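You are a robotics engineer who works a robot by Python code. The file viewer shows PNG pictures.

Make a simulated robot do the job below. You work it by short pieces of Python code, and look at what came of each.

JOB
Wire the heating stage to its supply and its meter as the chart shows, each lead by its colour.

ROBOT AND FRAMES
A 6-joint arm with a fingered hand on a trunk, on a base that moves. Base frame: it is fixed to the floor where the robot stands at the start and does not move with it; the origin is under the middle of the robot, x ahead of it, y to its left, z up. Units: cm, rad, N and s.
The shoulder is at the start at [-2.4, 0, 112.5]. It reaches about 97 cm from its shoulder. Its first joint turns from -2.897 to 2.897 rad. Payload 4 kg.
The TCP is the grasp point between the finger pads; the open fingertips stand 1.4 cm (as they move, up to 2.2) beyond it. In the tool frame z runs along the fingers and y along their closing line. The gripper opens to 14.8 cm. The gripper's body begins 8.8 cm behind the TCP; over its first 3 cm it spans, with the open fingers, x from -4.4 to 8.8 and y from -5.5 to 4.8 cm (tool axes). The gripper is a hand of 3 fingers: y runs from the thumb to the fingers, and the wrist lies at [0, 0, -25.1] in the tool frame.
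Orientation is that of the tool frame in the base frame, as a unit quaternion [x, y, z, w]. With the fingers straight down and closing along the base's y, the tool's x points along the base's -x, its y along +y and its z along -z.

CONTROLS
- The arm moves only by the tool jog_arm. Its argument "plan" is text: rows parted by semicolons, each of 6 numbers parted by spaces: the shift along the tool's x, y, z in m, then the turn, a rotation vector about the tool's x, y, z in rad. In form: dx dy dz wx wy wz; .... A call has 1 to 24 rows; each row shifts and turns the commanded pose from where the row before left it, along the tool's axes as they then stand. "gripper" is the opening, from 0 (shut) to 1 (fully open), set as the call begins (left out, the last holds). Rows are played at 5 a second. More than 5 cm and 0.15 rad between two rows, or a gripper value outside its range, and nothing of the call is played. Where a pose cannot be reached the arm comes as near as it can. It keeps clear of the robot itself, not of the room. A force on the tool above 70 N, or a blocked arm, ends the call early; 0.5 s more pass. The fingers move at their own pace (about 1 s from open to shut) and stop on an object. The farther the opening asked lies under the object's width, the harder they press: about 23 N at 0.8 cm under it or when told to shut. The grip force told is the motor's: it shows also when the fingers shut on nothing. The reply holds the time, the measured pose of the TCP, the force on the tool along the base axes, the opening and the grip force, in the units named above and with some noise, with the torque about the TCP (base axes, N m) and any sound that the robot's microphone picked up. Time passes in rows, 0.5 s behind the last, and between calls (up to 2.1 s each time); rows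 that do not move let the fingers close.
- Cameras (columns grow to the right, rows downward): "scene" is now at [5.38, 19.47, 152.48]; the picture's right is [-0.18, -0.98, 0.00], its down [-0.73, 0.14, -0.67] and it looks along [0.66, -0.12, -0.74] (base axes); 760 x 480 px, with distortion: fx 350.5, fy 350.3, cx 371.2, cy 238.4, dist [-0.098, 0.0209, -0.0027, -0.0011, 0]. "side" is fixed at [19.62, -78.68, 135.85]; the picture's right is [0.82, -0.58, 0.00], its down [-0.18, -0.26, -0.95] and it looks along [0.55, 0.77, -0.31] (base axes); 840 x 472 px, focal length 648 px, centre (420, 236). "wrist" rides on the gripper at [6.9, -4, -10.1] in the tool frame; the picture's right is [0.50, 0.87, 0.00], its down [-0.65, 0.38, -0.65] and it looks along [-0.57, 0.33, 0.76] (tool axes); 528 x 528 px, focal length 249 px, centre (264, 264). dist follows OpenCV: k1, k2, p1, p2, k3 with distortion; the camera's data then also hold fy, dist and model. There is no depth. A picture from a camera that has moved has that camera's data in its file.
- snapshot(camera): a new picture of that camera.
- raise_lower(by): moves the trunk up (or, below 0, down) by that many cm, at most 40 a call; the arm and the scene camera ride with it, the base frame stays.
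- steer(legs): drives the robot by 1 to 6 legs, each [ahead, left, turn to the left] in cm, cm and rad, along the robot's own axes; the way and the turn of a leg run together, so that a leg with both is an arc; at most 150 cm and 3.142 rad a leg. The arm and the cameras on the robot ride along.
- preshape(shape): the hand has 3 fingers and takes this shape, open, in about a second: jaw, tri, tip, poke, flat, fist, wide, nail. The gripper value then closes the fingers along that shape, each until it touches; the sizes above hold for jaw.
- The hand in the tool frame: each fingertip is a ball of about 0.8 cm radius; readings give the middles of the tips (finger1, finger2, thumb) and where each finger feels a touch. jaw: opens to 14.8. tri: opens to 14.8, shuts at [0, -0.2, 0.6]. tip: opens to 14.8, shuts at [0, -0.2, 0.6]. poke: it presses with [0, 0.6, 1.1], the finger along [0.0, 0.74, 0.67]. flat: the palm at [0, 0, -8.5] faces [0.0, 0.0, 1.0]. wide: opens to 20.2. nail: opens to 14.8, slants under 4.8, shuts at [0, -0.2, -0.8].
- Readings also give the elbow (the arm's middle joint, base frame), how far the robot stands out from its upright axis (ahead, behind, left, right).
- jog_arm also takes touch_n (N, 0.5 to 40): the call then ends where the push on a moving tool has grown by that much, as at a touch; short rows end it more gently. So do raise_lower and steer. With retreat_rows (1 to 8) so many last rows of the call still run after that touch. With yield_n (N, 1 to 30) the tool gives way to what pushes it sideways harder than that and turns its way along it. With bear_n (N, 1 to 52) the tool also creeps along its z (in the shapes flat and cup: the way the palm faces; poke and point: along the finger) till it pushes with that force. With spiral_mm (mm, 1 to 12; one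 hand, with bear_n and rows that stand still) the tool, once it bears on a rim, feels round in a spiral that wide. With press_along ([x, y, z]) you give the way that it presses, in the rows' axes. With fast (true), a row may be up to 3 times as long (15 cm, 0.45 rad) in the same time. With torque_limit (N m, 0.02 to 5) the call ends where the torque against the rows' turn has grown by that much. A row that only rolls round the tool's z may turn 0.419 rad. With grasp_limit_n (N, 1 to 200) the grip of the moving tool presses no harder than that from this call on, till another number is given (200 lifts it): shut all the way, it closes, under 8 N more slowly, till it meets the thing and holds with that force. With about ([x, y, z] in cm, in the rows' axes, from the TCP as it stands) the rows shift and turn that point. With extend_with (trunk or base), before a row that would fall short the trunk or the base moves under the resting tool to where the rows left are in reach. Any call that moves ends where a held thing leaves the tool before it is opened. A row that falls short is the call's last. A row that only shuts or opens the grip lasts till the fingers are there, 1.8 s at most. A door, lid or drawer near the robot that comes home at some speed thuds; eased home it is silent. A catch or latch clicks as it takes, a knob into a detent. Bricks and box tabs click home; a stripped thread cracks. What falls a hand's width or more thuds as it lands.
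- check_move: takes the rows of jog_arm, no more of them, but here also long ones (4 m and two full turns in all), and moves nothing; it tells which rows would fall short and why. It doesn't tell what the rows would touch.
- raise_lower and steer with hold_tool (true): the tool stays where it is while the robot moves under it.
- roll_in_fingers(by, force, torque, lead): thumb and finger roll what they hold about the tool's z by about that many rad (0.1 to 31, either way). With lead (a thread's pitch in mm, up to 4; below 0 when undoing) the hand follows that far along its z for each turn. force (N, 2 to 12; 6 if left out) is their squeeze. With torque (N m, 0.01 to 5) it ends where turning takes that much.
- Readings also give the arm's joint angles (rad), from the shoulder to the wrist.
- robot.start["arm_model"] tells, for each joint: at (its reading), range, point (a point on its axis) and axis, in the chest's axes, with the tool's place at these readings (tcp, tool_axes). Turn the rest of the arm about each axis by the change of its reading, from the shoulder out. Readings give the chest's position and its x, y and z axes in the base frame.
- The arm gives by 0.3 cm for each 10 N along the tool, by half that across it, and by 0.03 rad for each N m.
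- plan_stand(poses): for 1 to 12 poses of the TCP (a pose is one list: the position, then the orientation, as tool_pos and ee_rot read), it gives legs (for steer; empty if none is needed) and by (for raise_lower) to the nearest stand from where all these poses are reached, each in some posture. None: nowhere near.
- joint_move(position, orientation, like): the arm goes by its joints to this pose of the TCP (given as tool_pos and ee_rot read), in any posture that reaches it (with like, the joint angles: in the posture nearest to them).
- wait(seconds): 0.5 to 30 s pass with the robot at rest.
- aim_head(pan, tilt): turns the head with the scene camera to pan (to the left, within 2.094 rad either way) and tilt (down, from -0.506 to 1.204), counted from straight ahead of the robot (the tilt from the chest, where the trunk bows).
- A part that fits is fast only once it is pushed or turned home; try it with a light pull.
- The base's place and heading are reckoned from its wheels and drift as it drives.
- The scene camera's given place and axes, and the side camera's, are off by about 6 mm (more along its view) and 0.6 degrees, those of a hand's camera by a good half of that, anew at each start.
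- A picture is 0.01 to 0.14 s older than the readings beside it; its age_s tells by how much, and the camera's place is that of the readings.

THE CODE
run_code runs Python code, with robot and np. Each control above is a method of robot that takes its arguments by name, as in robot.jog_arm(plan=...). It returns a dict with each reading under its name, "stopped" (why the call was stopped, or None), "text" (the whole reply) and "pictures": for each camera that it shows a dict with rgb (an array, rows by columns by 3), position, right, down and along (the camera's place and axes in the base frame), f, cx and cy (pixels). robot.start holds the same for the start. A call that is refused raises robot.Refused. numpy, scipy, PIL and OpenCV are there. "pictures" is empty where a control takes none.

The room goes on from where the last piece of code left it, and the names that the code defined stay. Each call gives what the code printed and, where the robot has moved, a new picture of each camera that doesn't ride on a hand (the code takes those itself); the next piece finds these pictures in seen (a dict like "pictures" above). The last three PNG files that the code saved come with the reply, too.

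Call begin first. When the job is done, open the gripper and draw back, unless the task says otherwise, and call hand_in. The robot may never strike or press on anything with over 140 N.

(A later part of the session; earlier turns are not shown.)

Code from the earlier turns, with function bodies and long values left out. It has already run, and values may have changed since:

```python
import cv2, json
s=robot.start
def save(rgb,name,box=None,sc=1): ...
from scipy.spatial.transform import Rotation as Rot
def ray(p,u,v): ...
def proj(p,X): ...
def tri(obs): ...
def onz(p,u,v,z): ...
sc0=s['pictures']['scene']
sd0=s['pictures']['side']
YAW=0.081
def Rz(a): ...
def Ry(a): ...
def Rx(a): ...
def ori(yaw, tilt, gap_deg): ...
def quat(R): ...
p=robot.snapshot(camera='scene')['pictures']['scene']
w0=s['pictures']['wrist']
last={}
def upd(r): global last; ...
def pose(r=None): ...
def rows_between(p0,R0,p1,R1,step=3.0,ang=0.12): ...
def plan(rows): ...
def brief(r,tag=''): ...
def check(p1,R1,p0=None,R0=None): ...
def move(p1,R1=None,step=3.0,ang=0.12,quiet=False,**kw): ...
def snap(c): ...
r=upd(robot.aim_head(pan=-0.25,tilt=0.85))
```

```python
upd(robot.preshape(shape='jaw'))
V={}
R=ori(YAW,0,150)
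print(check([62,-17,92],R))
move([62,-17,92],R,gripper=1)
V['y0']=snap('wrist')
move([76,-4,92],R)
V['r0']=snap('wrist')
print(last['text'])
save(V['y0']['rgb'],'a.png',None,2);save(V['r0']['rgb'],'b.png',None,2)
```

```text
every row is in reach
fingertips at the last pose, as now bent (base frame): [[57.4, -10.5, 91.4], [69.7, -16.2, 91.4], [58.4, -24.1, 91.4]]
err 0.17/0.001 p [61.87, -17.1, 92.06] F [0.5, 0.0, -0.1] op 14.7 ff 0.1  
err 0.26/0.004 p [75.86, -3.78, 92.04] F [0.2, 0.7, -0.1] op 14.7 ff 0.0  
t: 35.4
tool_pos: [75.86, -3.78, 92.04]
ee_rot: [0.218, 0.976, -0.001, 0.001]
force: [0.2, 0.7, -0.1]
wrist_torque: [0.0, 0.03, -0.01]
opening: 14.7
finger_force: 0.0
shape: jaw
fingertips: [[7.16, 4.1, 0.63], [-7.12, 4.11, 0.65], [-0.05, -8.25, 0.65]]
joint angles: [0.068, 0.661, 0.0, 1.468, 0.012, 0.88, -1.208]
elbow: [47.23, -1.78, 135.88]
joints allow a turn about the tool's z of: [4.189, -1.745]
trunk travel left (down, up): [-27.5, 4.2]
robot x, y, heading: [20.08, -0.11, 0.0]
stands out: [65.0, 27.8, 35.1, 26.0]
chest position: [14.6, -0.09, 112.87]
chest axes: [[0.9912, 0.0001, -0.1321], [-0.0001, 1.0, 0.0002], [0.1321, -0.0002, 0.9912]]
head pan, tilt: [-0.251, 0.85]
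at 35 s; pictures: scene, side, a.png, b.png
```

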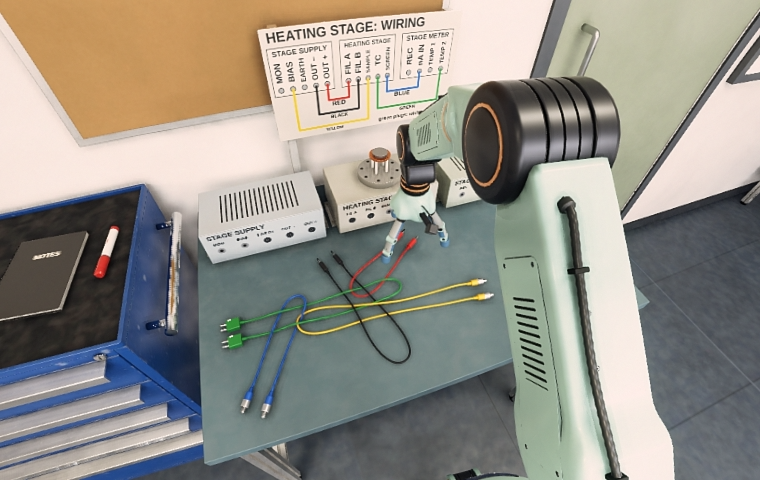

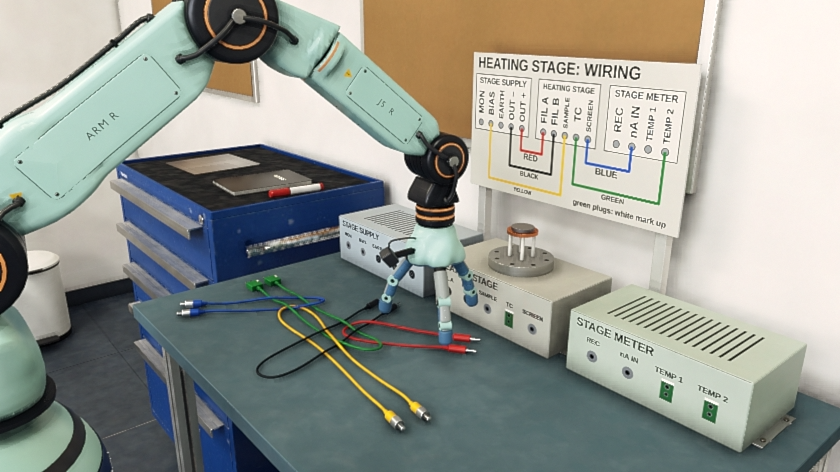

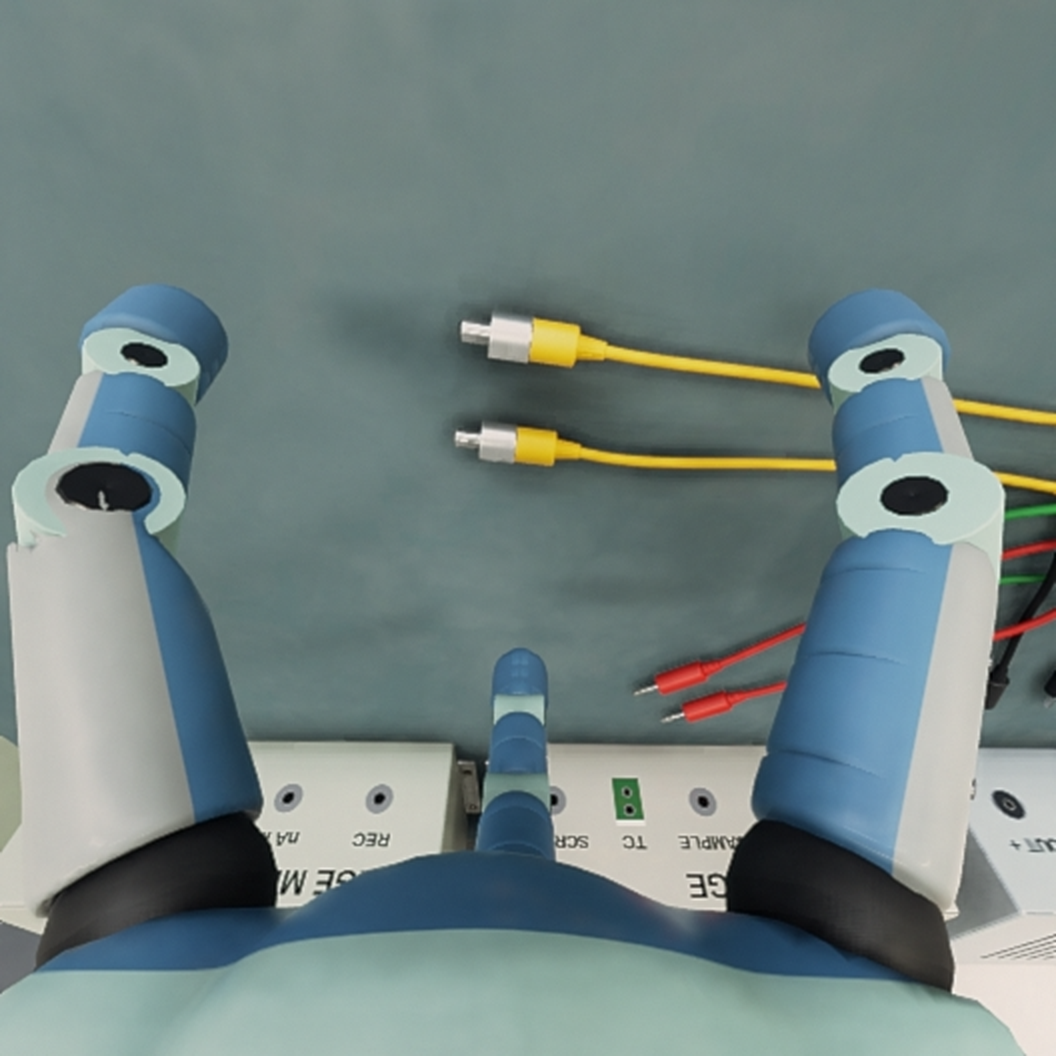

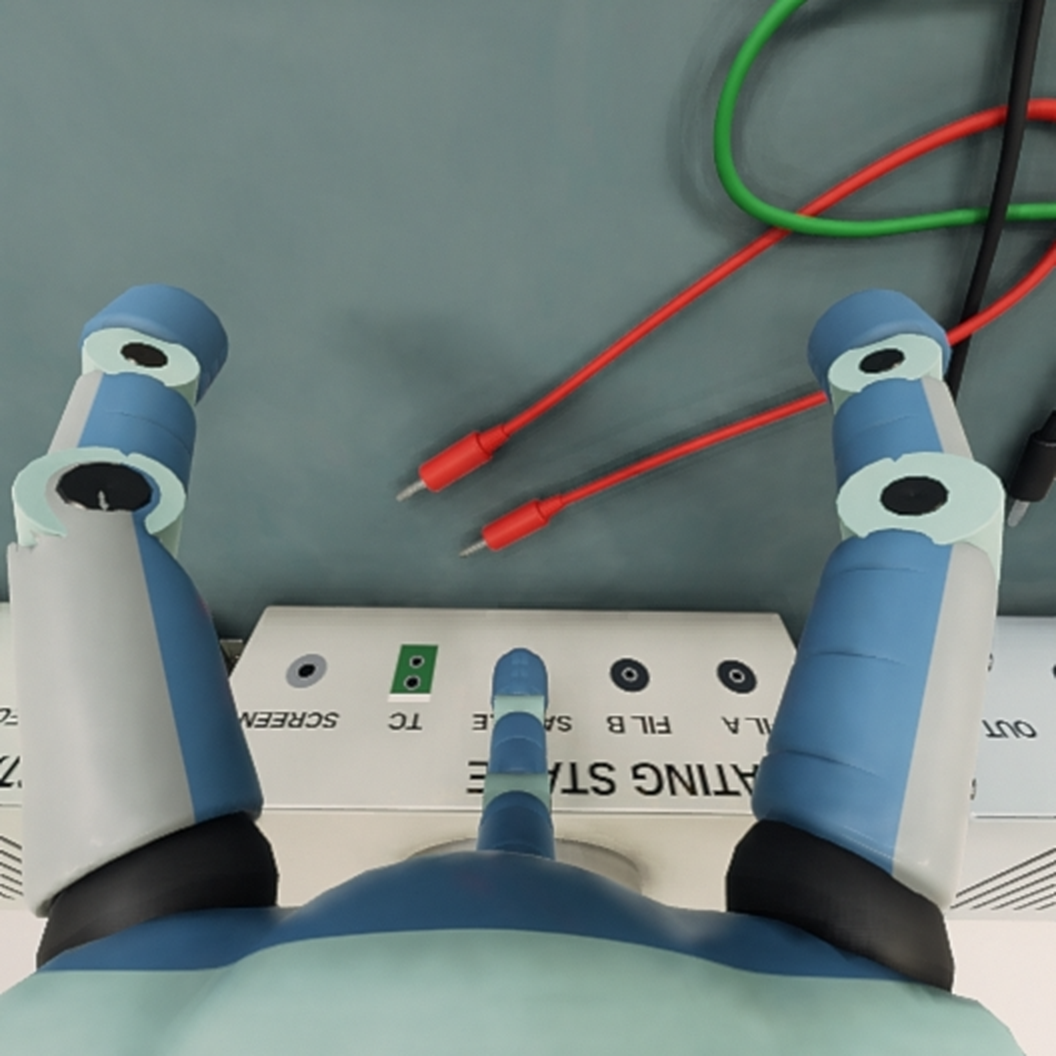

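```python
print('handle',tri([(sc0,201,255),(sd0,247,252)]))
print('cab corner front right',tri([(sc0,160,252),(sd0,211,209)]))
print('cab corner back right',tri([(sc0,183,141),(sd0,384,180)]))
move([73,16,92],R); V['k0']=snap('wrist')
move([64,33,92],R); V['g0']=snap('wrist')
move([50,31,92],R); V['b0']=snap('wrist')
save(V['k0']['rgb'],'a.png',None,2);save(V['g0']['rgb'],'b.png',None,2);save(V['b0']['rgb'],'c.png',None,2)
```

```text
handle (array([65.203, 50.309, 88.468]), [0.39, 0.39])
cab corner front right (array([59.678, 55.134, 97.604]), [0.75, 0.75])
cab corner back right (array([105.509,  58.7  ,  96.838]), [0.75, 0.75])
err 0.39/0.006 p [73.3, 15.78, 91.88] F [0.4, -0.3, 0.4] op 14.7 ff 0.2  
err 0.34/0.007 p [64.0, 33.07, 92.33] F [1.0, -0.5, 1.1] op 14.7 ff 0.1  
err 0.40/0.004 p [49.74, 31.24, 91.82] F [0.2, -0.4, -0.3] op 14.7 ff 0.1
at 40 s; pictures: scene, side, a.png, b.png, c.png
```

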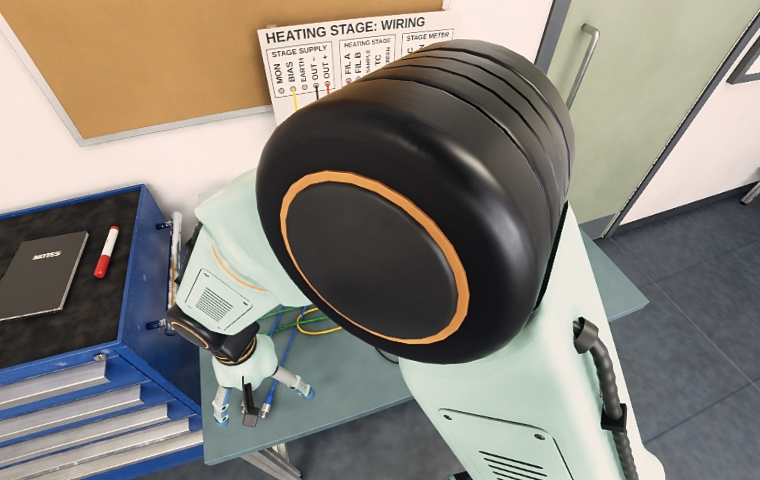

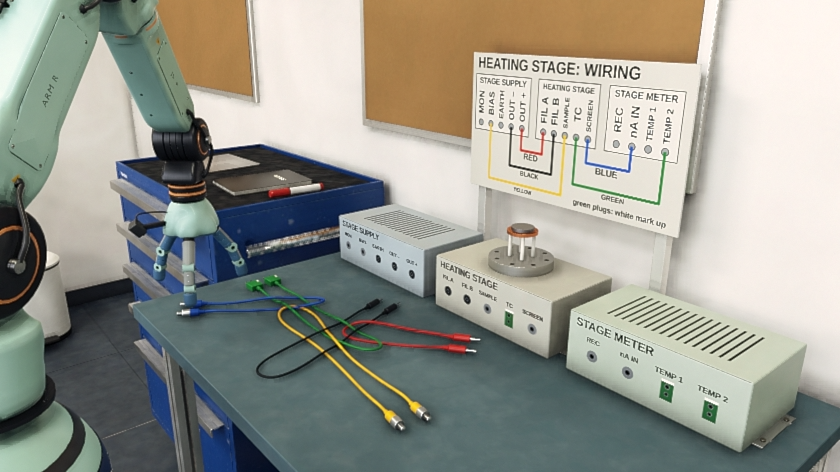

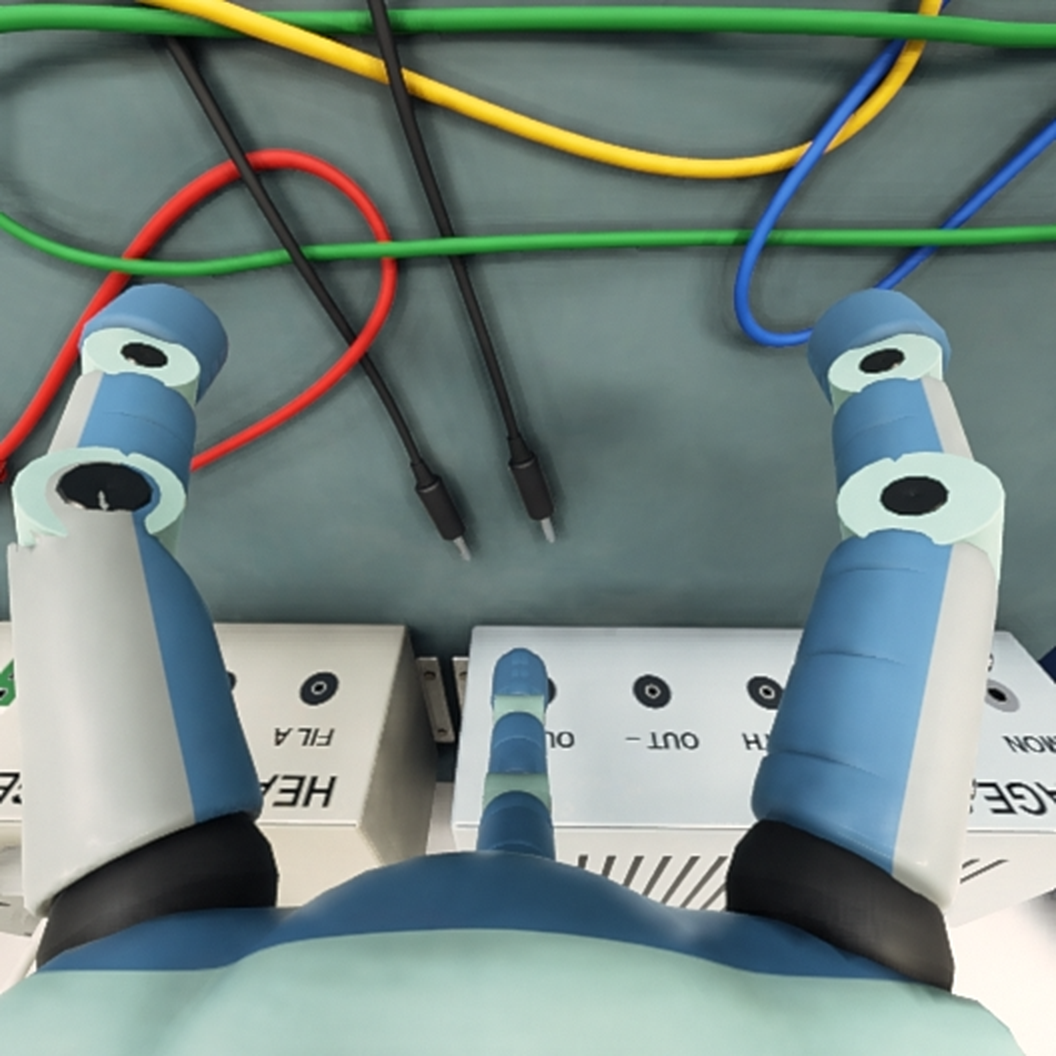

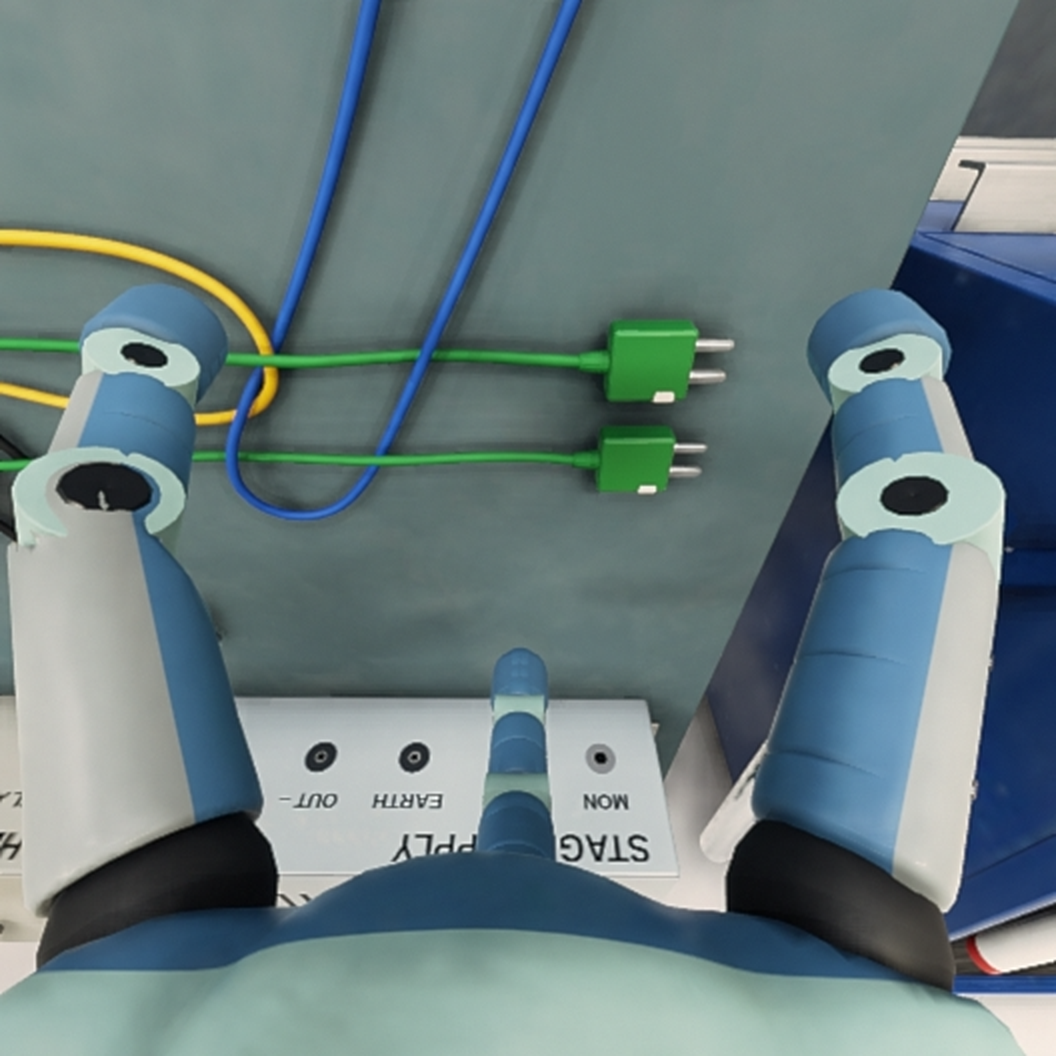

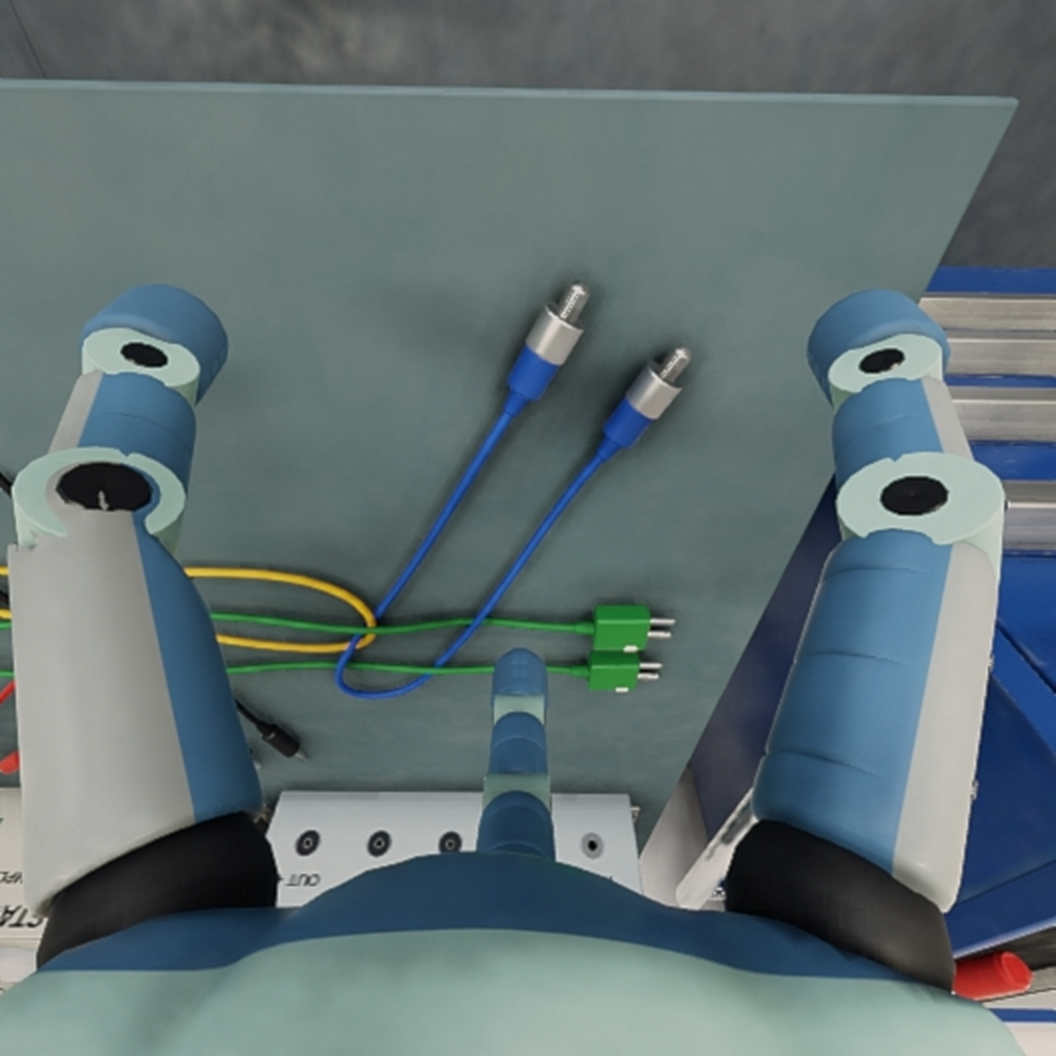

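```python
move([62,5,105],R)
RI=ori(YAW,np.radians(50),30)
print(check([70,0,100],RI))
move([70,0,100],RI)
print(last['joint angles'])
for P in ([89.5,-41.5,88.5],[83.5,35.2,88.8],[88.5,-29.4,88.5]):
    print(P,check(P,RI))
V['t0']=snap('wrist')
save(V['t0']['rgb'],'a.png',None,2)
```

```text
err 0.29/0.009 p [61.92, 4.74, 105.1] F [0.0, 1.0, 0.5] op 14.7 ff 0.1  
every row is in reach
fingertips at the last pose, as now bent (base frame): [[75.8, 0.6, 105.9], [68.5, -7.2, 96.5], [67.3, 7.0, 96.5]]
err 0.15/0.011 p [70.06, -0.12, 100.06] F [0.4, 0.2, -0.3] op 14.7 ff 0.1  
[0.061, 0.213, 0.0, 2.389, 2.868, 0.471, -1.934]
[89.5, -41.5, 88.5] every row is in reach
fingertips at the last pose, as now bent (base frame): [[94.9, -41.1, 95.0], [87.6, -48.9, 85.6], [86.6, -34.7, 85.4]]
[83.5, 35.2, 88.8] would fall short: row 1, 2, 3, 4 (row 1: joint 4 at its end (1 is at the shoulder); short by 10.1 cm and 0.017 rad; another posture of the arm reaches the last pose; with extend_with the robot looks for a place from which the rows are in reach)
fingertips at the last pose, as now bent (base frame): [[89.6, 35.6, 94.4], [82.3, 27.9, 85.0], [81.2, 42.0, 84.8]]
[88.5, -29.4, 88.5] every row is in reach
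fingertips at the last pose, as now bent (base frame): [[94.0, -29.0, 94.9], [86.7, -36.8, 85.5], [85.7, -22.6, 85.3]]
at 47 s; pictures: scene, side, a.png
```

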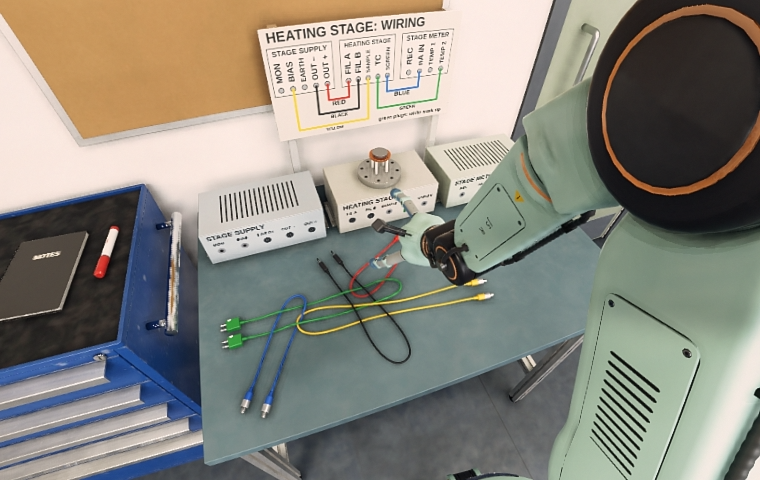

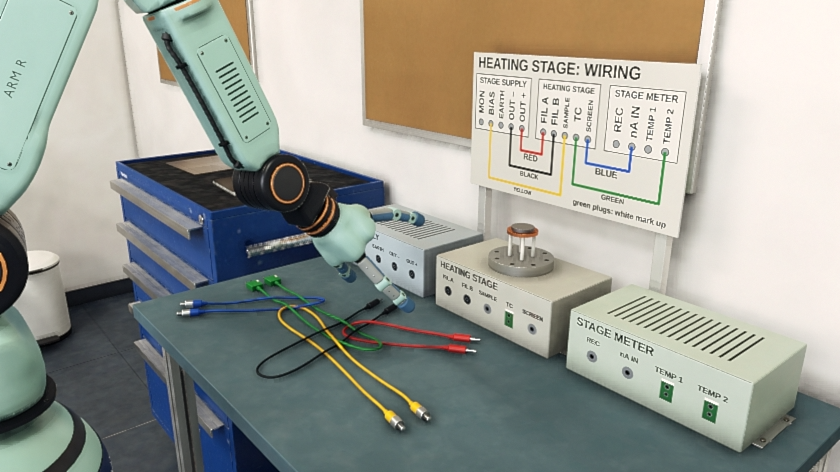

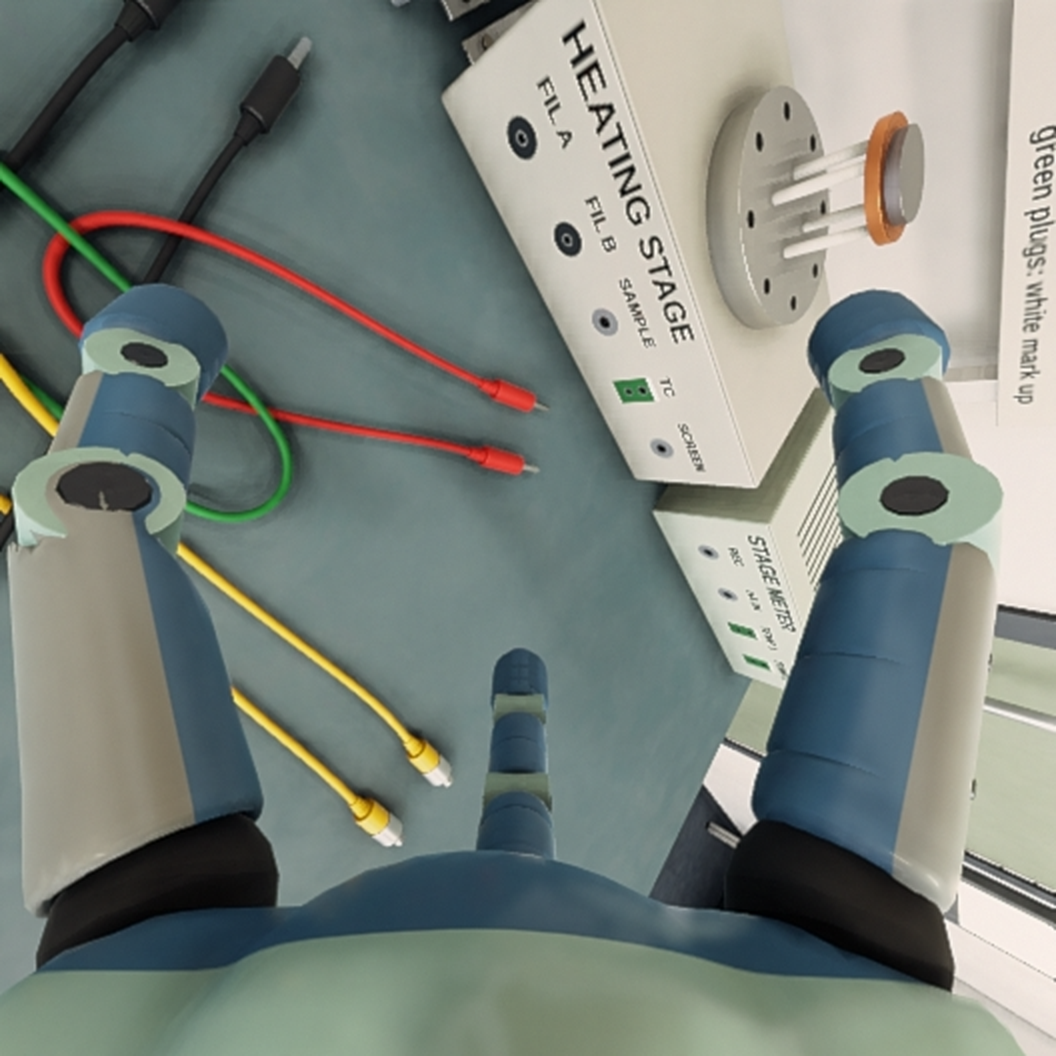

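```python
AM=s['arm_model']
Q0=np.array(AM['at']);PT=np.array(AM['point']);AX=np.array(AM['axis']);RNG=np.array(AM['range'])
TCP0=np.array(AM['tcp']);TA=np.array(AM['tool_axes']).T
u,_,vt=np.linalg.svd(TA);TA=u@vt
IDX=[0,1,3,4,5,6]
def chest(r=None):
    r=r or last
    C=np.array(r['chest axes']).T;u,_,vt=np.linalg.svd(C)
    return np.array(r['chest position']),u@vt
def fk(q,ch=None,full=False):
    cp,cR=ch or chest()
    R=cR.copy();t=cp.copy();axs=[];pts=[]
    for i in IDX:
        a=AX[i]/np.linalg.norm(AX[i])
        axs.append(R@a);pts.append(R@PT[i]+t)
        Ri=Rot.from_rotvec(a*(q[i]-Q0[i])).as_matrix()
        t=R@(PT[i]-Ri@PT[i])+t;R=R@Ri
    p=R@TCP0+t;Rt=R@TA
    return (p,Rt,axs,pts) if full else (p,Rt)
def ik(p,R,q,ch=None,it=60):
    q=np.array(q,float)
    for _ in range(it):
        pc,Rc,axs,pts=fk(q,ch,True)
        e=np.r_[(p-pc)/30,Rot.from_matrix(R@Rc.T).as_rotvec()]
        if np.linalg.norm(e)<1e-5:break
        J=np.array([np.r_[np.cross(a,pc-o)/30,a] for a,o in zip(axs,pts)]).T
        dq=J.T@np.linalg.solve(J@J.T+1e-4*np.eye(6),e)
        dq*=min(1,0.3/np.abs(dq).max())
        q[IDX]+=dq
    return q,np.linalg.norm(e)
def sim_path(wps,q=None,ch=None,show=True):
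    q=np.array(last['joint angles'] if q is None else q,float)
    p0,R0=fk(q,ch);ok=True
    for p1,R1 in wps:
        p1=np.array(p1,float)
        w=Rot.from_matrix(R0.T@R1).as_rotvec();n=int(max(1,np.linalg.norm(p1-p0)/1.5,np.linalg.norm(w)/0.06))+1
        m6=9;marg=9;jump=0;emax=0
        for k in range(1,n+1):
            qn,e=ik(p0+(p1-p0)*k/n,R0@Rot.from_rotvec(w*k/n).as_matrix(),q,ch)
            jump=max(jump,np.abs(qn-q).max());q=qn;emax=max(e,emax)
            m6=min(m6,abs(q[5]));marg=min(marg,np.minimum(q-RNG[:,0],RNG[:,1]-q)[IDX].min())
        if marg<0.01 or emax>1e-3: ok=False
        if show: print('  ->',p1,'q',q[IDX],'min|j6| %.2f margin %.2f jump %.2f e %.4f'%(m6,marg,jump,emax))
        p0,R0=p1,R1
    return ok,q
print(fk(last['joint angles'])[0],last['tool_pos'])
qg=np.array([0.061,0.213,0,2.389,-0.27,-0.471,1.21])
for tl in (40,50,55):
  Rr=ori(YAW,np.radians(tl),30)
  print(tl)
  for P in ([83.5,35.2,89.5],[84.5,24,89.5],[85.5,8,89.5],[86,-2,89.5],[87,-12,89.5],[88.5,-29.4,89.5],[89.5,-41.5,89.5]):
    print(P,*ik(np.array(P),Rr,qg))
```

```text
[70.028 -0.276 99.985] [70.06, -0.12, 100.06]
40
[83.5, 35.2, 89.5] [-0.598  0.865  0.     1.378  1.91  -0.405 -0.53 ] 1.1471345754595636e-08
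[84.5, 24, 89.5] [-0.421  0.758  0.     1.592  1.542 -0.257 -0.267] 4.2552837950823737e-07
[85.5, 8, 89.5] [-0.13   0.686  0.     1.735  0.388 -0.117  0.687] 6.633958548989043e-07
[86, -2, 89.5] [ 0.061  0.687  0.     1.729 -0.768 -0.14   1.707] 2.0879268457123804e-06
[87, -12, 89.5] [ 0.243  0.736  0.     1.625 -1.464 -0.231  2.279] 1.2716991266039455e-07
[88.5, -29.4, 89.5] [ 0.509  0.918  0.     1.247 -2.056 -0.474  2.722] 1.512447814804824e-06
[89.5, -41.5, 89.5] [ 0.653  1.191  0.     0.683 -2.346 -0.753  2.997] 4.923014589575469e-06
50
[83.5, 35.2, 89.5] [-0.62   0.869  0.     1.492  1.272 -0.477  0.113] 1.48487505682785e-06
[84.5, 24, 89.5] [-0.437  0.77   0.     1.701  0.812 -0.427  0.471] 6.30462762508693e-08
[85.5, 8, 89.5] [-0.132  0.703  0.     1.842  0.125 -0.411  0.952] 4.479000452109956e-07
[86, -2, 89.5] [ 0.07   0.705  0.     1.835 -0.302 -0.416  1.235] 6.2710700940674e-07
[87, -12, 89.5] [ 0.26   0.749  0.     1.733 -0.74  -0.421  1.546] 1.1807042668582605e-08
[88.5, -29.4, 89.5] [ 0.534  0.916  0.     1.368 -1.471 -0.505  2.135] 4.8395678049187325e-06
[89.5, -41.5, 89.5] [ 0.68   1.145  0.     0.882 -1.92  -0.661  2.572] 5.220562958007848e-08
55
[83.5, 35.2, 89.5] [-0.629  0.883  0.     1.533  1.065 -0.564  0.322] 1.0832949764986947e-07
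[84.5, 24, 89.5] [-0.444  0.788  0.     1.74   0.661 -0.549  0.626] 2.3302803289484214e-08
[85.5, 8, 89.5] [-0.133  0.724  0.     1.881  0.098 -0.558  0.979] 9.20420413091382e-07
[86, -2, 89.5] [ 0.073  0.726  0.     1.874 -0.248 -0.56   1.178] 2.5932770704100796e-07
[87, -12, 89.5] [ 0.267  0.768  0.     1.772 -0.606 -0.549  1.407] 4.490088176888656e-06
[88.5, -29.4, 89.5] [ 0.545  0.928  0.     1.41  -1.252 -0.574  1.914] 2.340625407630801e-07
[89.5, -41.5, 89.5] [ 0.691  1.144  0.     0.942 -1.708 -0.67   2.364] 1.0474138980453245e-06
at 47 s; pictures: none, as the robot has not moved
```

```python
def jmove(p,R,qguess):
    q,e=ik(np.array(p,float),R,qguess)
    print('like',q,e)
    r=upd(robot.joint_move(position=[float(x) for x in p],orientation=quat(R),like=[float(x) for x in q]))
    brief(r);print(r['joint angles']);return r
move([72,0,108],RI)
jmove([74,0,108],ori(YAW,np.radians(62),30),qg)
```

```text
err 0.49/0.017 p [72.18, 0.45, 107.98] F [0.5, 0.5, -0.4] op 14.7 ff 0.1  
like [ 0.052  0.134  0.     2.342 -0.229 -0.558  1.186] 2.2416963432182275e-07
 p [74.07, 0.09, 107.99] F [0.6, -0.1, 0.4] op 14.7 ff 0.1  
[0.052, 0.134, 0.0, 2.34, -0.227, -0.559, 1.183]
at 52 s; pictures: scene, side
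```

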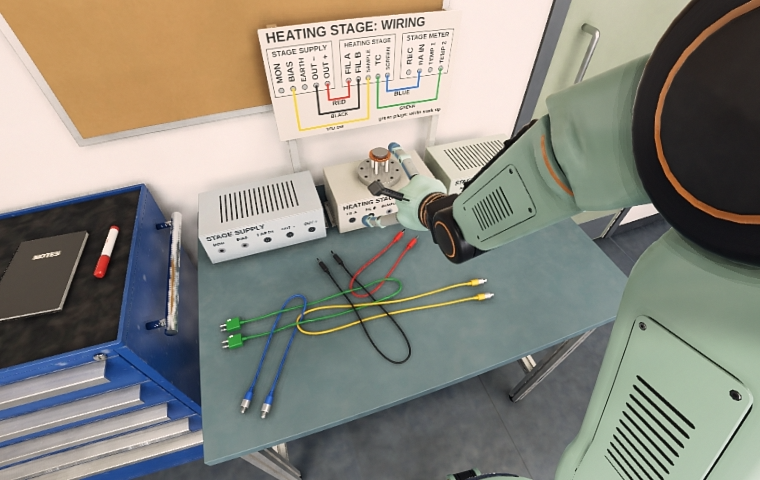

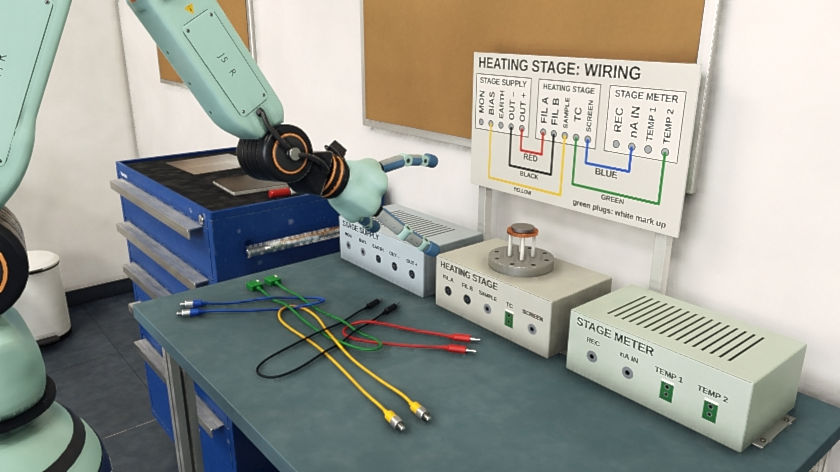

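```python
N=np.array([np.cos(YAW),np.sin(YAW),0]);L=np.array([-np.sin(YAW),np.cos(YAW),0]);U=np.array([0,0,1.])
O=np.array([88.0,0,0])
def PP(d,l,z): return O-N*d+L*l+U*z
views=[]
def view(tag=''):
    robot.wait(seconds=0.5)
    r=robot.snapshot(camera='wrist'); p=r['pictures']['wrist']; p['tag']=tag
    p['q']=last['joint angles']
    views.append(p); return p
r=robot.snapshot(camera='wrist'); print(r.keys(), r['text'])
T=np.radians
wps=[(PP(10,0,95),ori(YAW,T(52),30)),(PP(10,14,94),ori(YAW,T(52),30)),(PP(10,28,94),ori(YAW,T(52),30)),(PP(11,30,96),ori(YAW,T(60),-30)),(PP(11,18,96),ori(YAW,T(60),-30)),(PP(11,2,96),ori(YAW,T(60),-30)),
(PP(11,-10,96),ori(YAW,T(60),-25)),(PP(10,-12,94),ori(YAW,T(52),30)),(PP(10,-27,94),ori(YAW,T(52),30)),(PP(10,-40,94),ori(YAW,T(52),30)),(PP(13,-35,96),ori(YAW,T(60),10)),(PP(16,-25,97),ori(YAW,T(60),60)),(PP(14,-5,96),ori(YAW,T(62),60))]
ok,_=sim_path(wps);print(ok)
```

```text
dict_keys(['stopped', 'text', 'taken', 'pictures']) taken
  -> [78.033 -0.809 95.   ] q [ 0.057  0.472  2.155 -0.224 -0.532  1.162] min|j6| 0.53 margin 0.24 jump 0.03 e 0.0000
  -> [76.9   13.145 94.   ] q [-0.285  0.508  2.137  0.347 -0.561  0.846] min|j6| 0.53 margin 0.40 jump 0.06 e 0.0000
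  -> [75.767 27.099 94.   ] q [-0.586  0.593  1.966  0.879 -0.581  0.522] min|j6| 0.56 margin 0.44 jump 0.06 e 0.0000
  -> [74.609 29.012 96.   ] q [-0.655  0.598  2.017  0.814 -0.769  1.677] min|j6| 0.59 margin 0.55 jump 0.07 e 0.0000
  -> [75.58  17.051 96.   ] q [-0.398  0.514  2.195  0.431 -0.776  1.892] min|j6| 0.77 margin 0.37 jump 0.05 e 0.0000
  -> [76.874  1.103 96.   ] q [ 0.015  0.482  2.255 -0.12  -0.777  2.134] min|j6| 0.78 margin 0.31 jump 0.05 e 0.0000
  -> [ 77.845 -10.857  96.   ] q [ 0.313  0.523  2.158 -0.53  -0.765  2.241] min|j6| 0.76 margin 0.32 jump 0.05 e 0.0000
  -> [ 79.004 -12.77   94.   ] q [ 0.33   0.548  2.041 -0.691 -0.56   1.433] min|j6| 0.56 margin 0.42 jump 0.05 e 0.0000
  -> [ 80.217 -27.721  94.   ] q [ 0.598  0.686  1.75  -1.237 -0.604  1.825] min|j6| 0.56 margin 0.55 jump 0.06 e 0.0000
  -> [ 81.269 -40.678  94.   ] q [ 0.765  0.879  1.348 -1.647 -0.699  2.192] min|j6| 0.61 margin 0.81 jump 0.05 e 0.0000
  -> [ 77.875 -35.937  96.   ] q [ 0.77   0.753  1.667 -1.277 -0.808  2.137] min|j6| 0.71 margin 0.82 jump 0.06 e 0.0000
  -> [ 74.075 -26.213  97.   ] q [ 0.674  0.575  2.023 -1.026 -0.828  1.011] min|j6| 0.81 margin 0.54 jump 0.08 e 0.0000
  -> [74.45  -6.116 96.   ] q [ 0.219  0.487  2.315 -0.358 -0.893  0.637] min|j6| 0.83 margin 0.25 jump 0.05 e 0.0000
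True
at 52 s; pictures: none, as the robot has not moved
```

```python
def view(tag=''):
    upd(robot.wait(seconds=0.5))
    r=robot.snapshot(camera='wrist'); p=r['pictures']['wrist']; p['tag']=tag
    p['q']=last['joint angles'];p['tool']=pose()
    views.append(p); return p
for P,Rr in wps:
    r=move(P,Rr,step=2.5,ang=0.1)
    if r['stopped']: break
    view('cal')
    print('   after wait',last['tool_pos'])
def mosaic(ps,name,cols=3,sc=1):
    ims=[p['rgb'] if isinstance(p,dict) else p for p in ps]
    while len(ims)%cols: ims.append(np.zeros_like(ims[0]))
    save(np.vstack([np.hstack(ims[i:i+cols]) for i in range(0,len(ims),cols)]),name,None,sc)
mosaic(views[:6],'a.png');mosaic(views[6:],'b.png',4)
```

```text
err 0.07/0.003 p [78.02, -0.85, 95.05] F [0.5, 0.7, -0.1] op 14.7 ff 0.0  
   after wait [78.0, -0.83, 95.09]
err 0.22/0.004 p [76.89, 12.93, 93.97] F [-0.3, -1.0, -0.5] op 14.7 ff 0.0  
   after wait [76.89, 12.9, 93.97]
err 0.39/0.004 p [75.57, 27.43, 94.07] F [0.3, -0.9, -0.1] op 14.7 ff 0.1  
   after wait [75.58, 27.41, 94.12]
err 0.17/0.009 p [74.72, 28.99, 95.87] F [0.0, -0.3, -0.5] op 14.7 ff 0.0  
   after wait [74.74, 28.99, 95.88]
err 0.21/0.003 p [75.56, 16.86, 96.08] F [0.3, -0.1, -0.6] op 14.7 ff 0.0  
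   after wait [75.56, 16.9, 96.07]
err 0.10/0.007 p [76.86, 1.01, 96.02] F [0.1, -0.1, 0.1] op 14.7 ff 0.1  
   after wait [76.85, 1.0, 96.04]
err 0.14/0.002 p [77.85, -10.76, 95.9] F [0.2, 0.1, 0.3] op 14.7 ff 0.1  
   after wait [77.87, -10.76, 95.88]
err 0.12/0.004 p [79.02, -12.89, 94.01] F [0.4, 0.2, 0.5] op 14.7 ff 0.1  
   after wait [79.02, -12.91, 94.01]
err 0.30/0.004 p [80.31, -27.44, 94.02] F [-0.7, -0.2, -0.1] op 14.7 ff 0.0  
   after wait [80.32, -27.44, 94.02]
err 0.15/0.005 p [81.32, -40.8, 94.07] F [-0.5, 0.3, 0.8] op 14.7 ff 0.0  
   after wait [81.32, -40.78, 94.07]
err 0.12/0.001 p [77.84, -36.05, 96.0] F [0.1, -0.8, -0.9] op 14.7 ff 0.0  
   after wait [77.83, -36.04, 96.01]
err 0.09/0.007 p [74.09, -26.13, 97.04] F [0.1, 0.7, -0.4] op 14.7 ff 0.0  
   after wait [74.13, -26.16, 97.08]
err 0.10/0.006 p [74.35, -6.12, 95.98] F [0.1, 0.1, 0.0] op 14.7 ff 0.1  
   after wait [74.36, -6.14, 95.98]
at 82 s; pictures: scene, side, a.png
```

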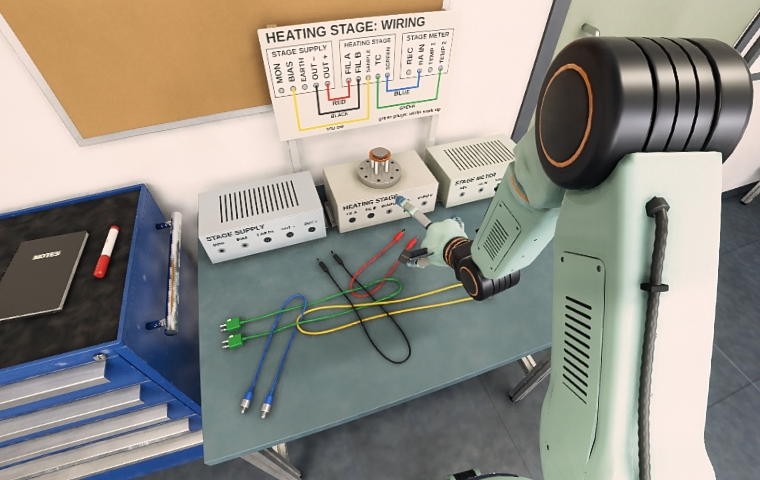

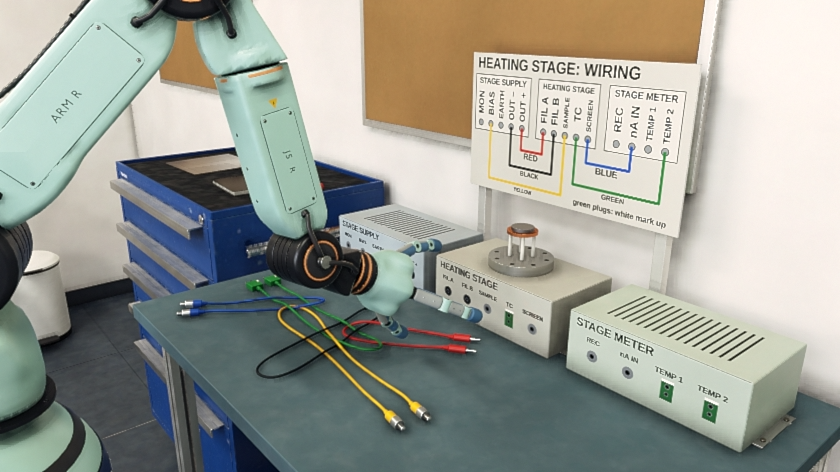

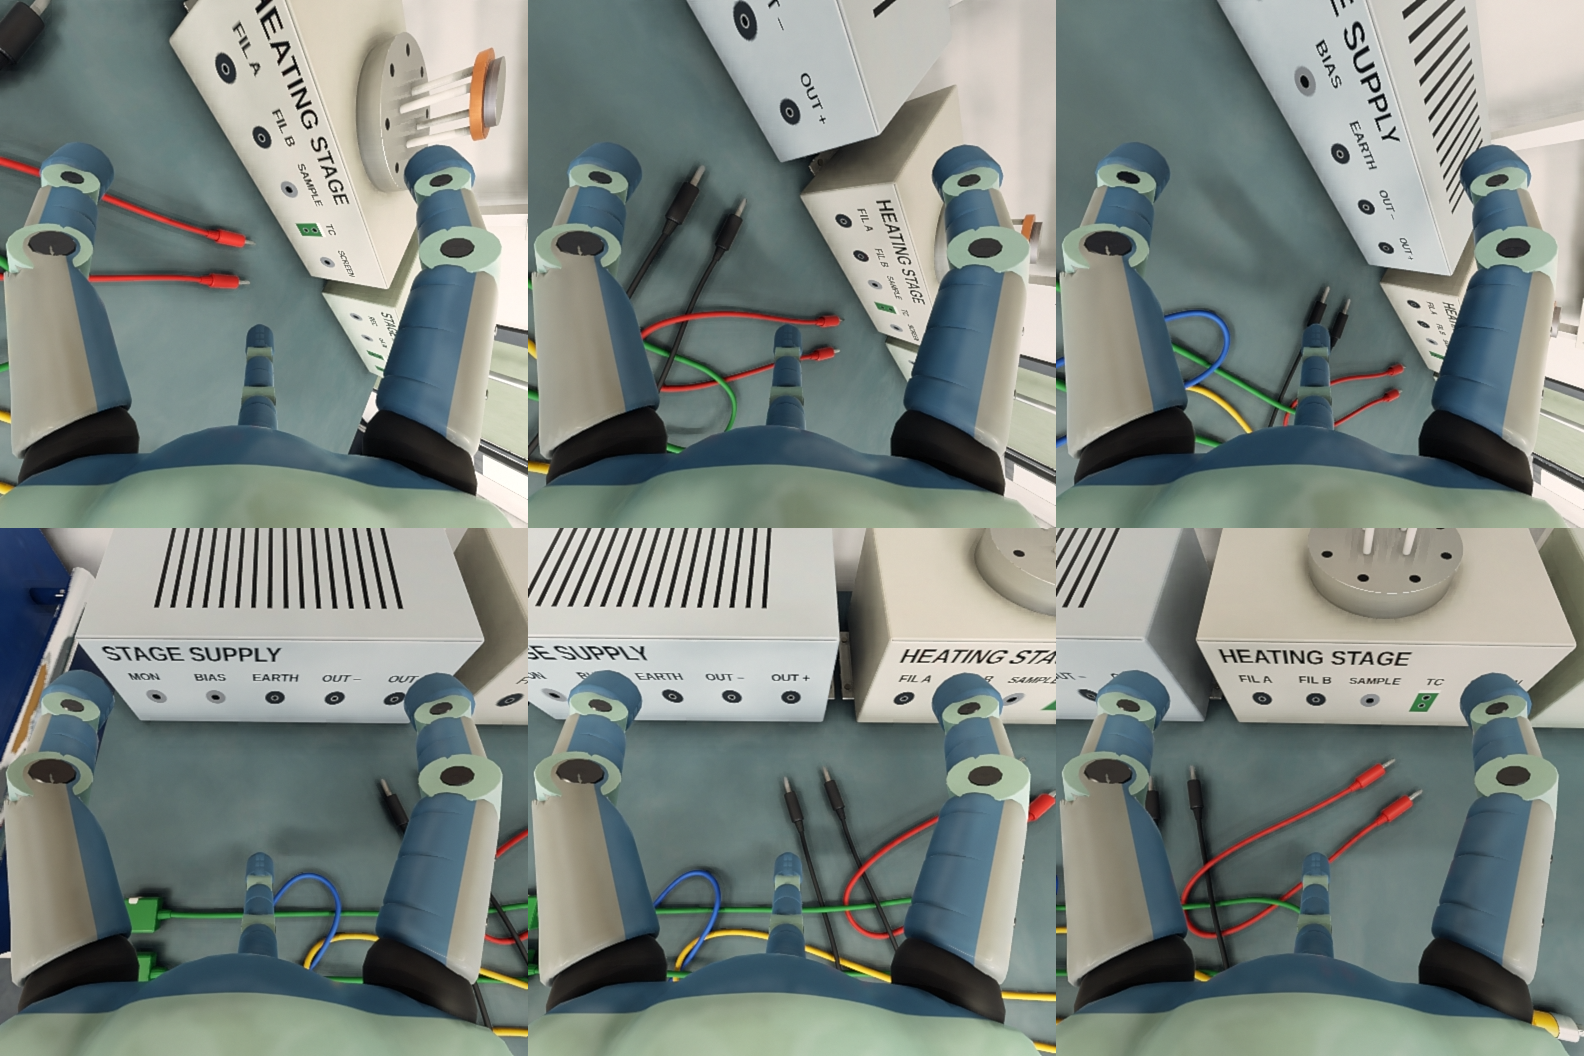

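```python
SL={'MON':40.7,'BIAS':35.2,'EARTH':29.7,'OUT-':24.2,'OUT+':18.7,'FILA':8.2,'FILB':3.2,'SAMPLE':-1.8,'TC':-6.8,'SCREEN':-11.8,'REC':-23.4,'nA':-29.4,'T1':-35.4,'T2':-41.4}
KIND={k:'b' for k in SL}
for k in ('MON','BIAS','SAMPLE','SCREEN','REC','nA'):KIND[k]='c'
for k in ('TC','T1','T2'):KIND[k]='t'
SK={k:PP(0,v,88.6) for k,v in SL.items()}
for k in ('y0','r0','k0','g0','b0','t0'):
    V[k]['tag']=k
allv=views+[V[k] for k in ('y0','r0','k0','g0','b0','t0')]
def rect(p,C,ex,ey,half=2.0,res=0.05,hy=None):
    hy=hy or half
    a=np.arange(-half,half+1e-6,res);b=np.arange(-hy,hy+1e-6,res)
    A,B=np.meshgrid(a,b)
    X=C+A[...,None]*ex+B[...,None]*ey
    uv=proj(p,X.reshape(-1,3)).reshape(A.shape+(2,)).astype(np.float32)
    return cv2.remap(p['rgb'],uv[...,0],uv[...,1],cv2.INTER_CUBIC)
rowsim=[]
for p in allv:
    row=[]
    for k in SK:
        z=(SK[k]-p['position'])@p['along']
        im=rect(p,SK[k],-L,-U)
        if z<2: im=im*0
        im=im.copy();im[40,:3]=255;im[:3,40]=255;im[0]=0;im[:,0]=0
        row.append(im)
    rowsim.append(np.hstack(row))
save(np.vstack(rowsim),'a.png')
```

```text
at 82 s; pictures: a.png
```

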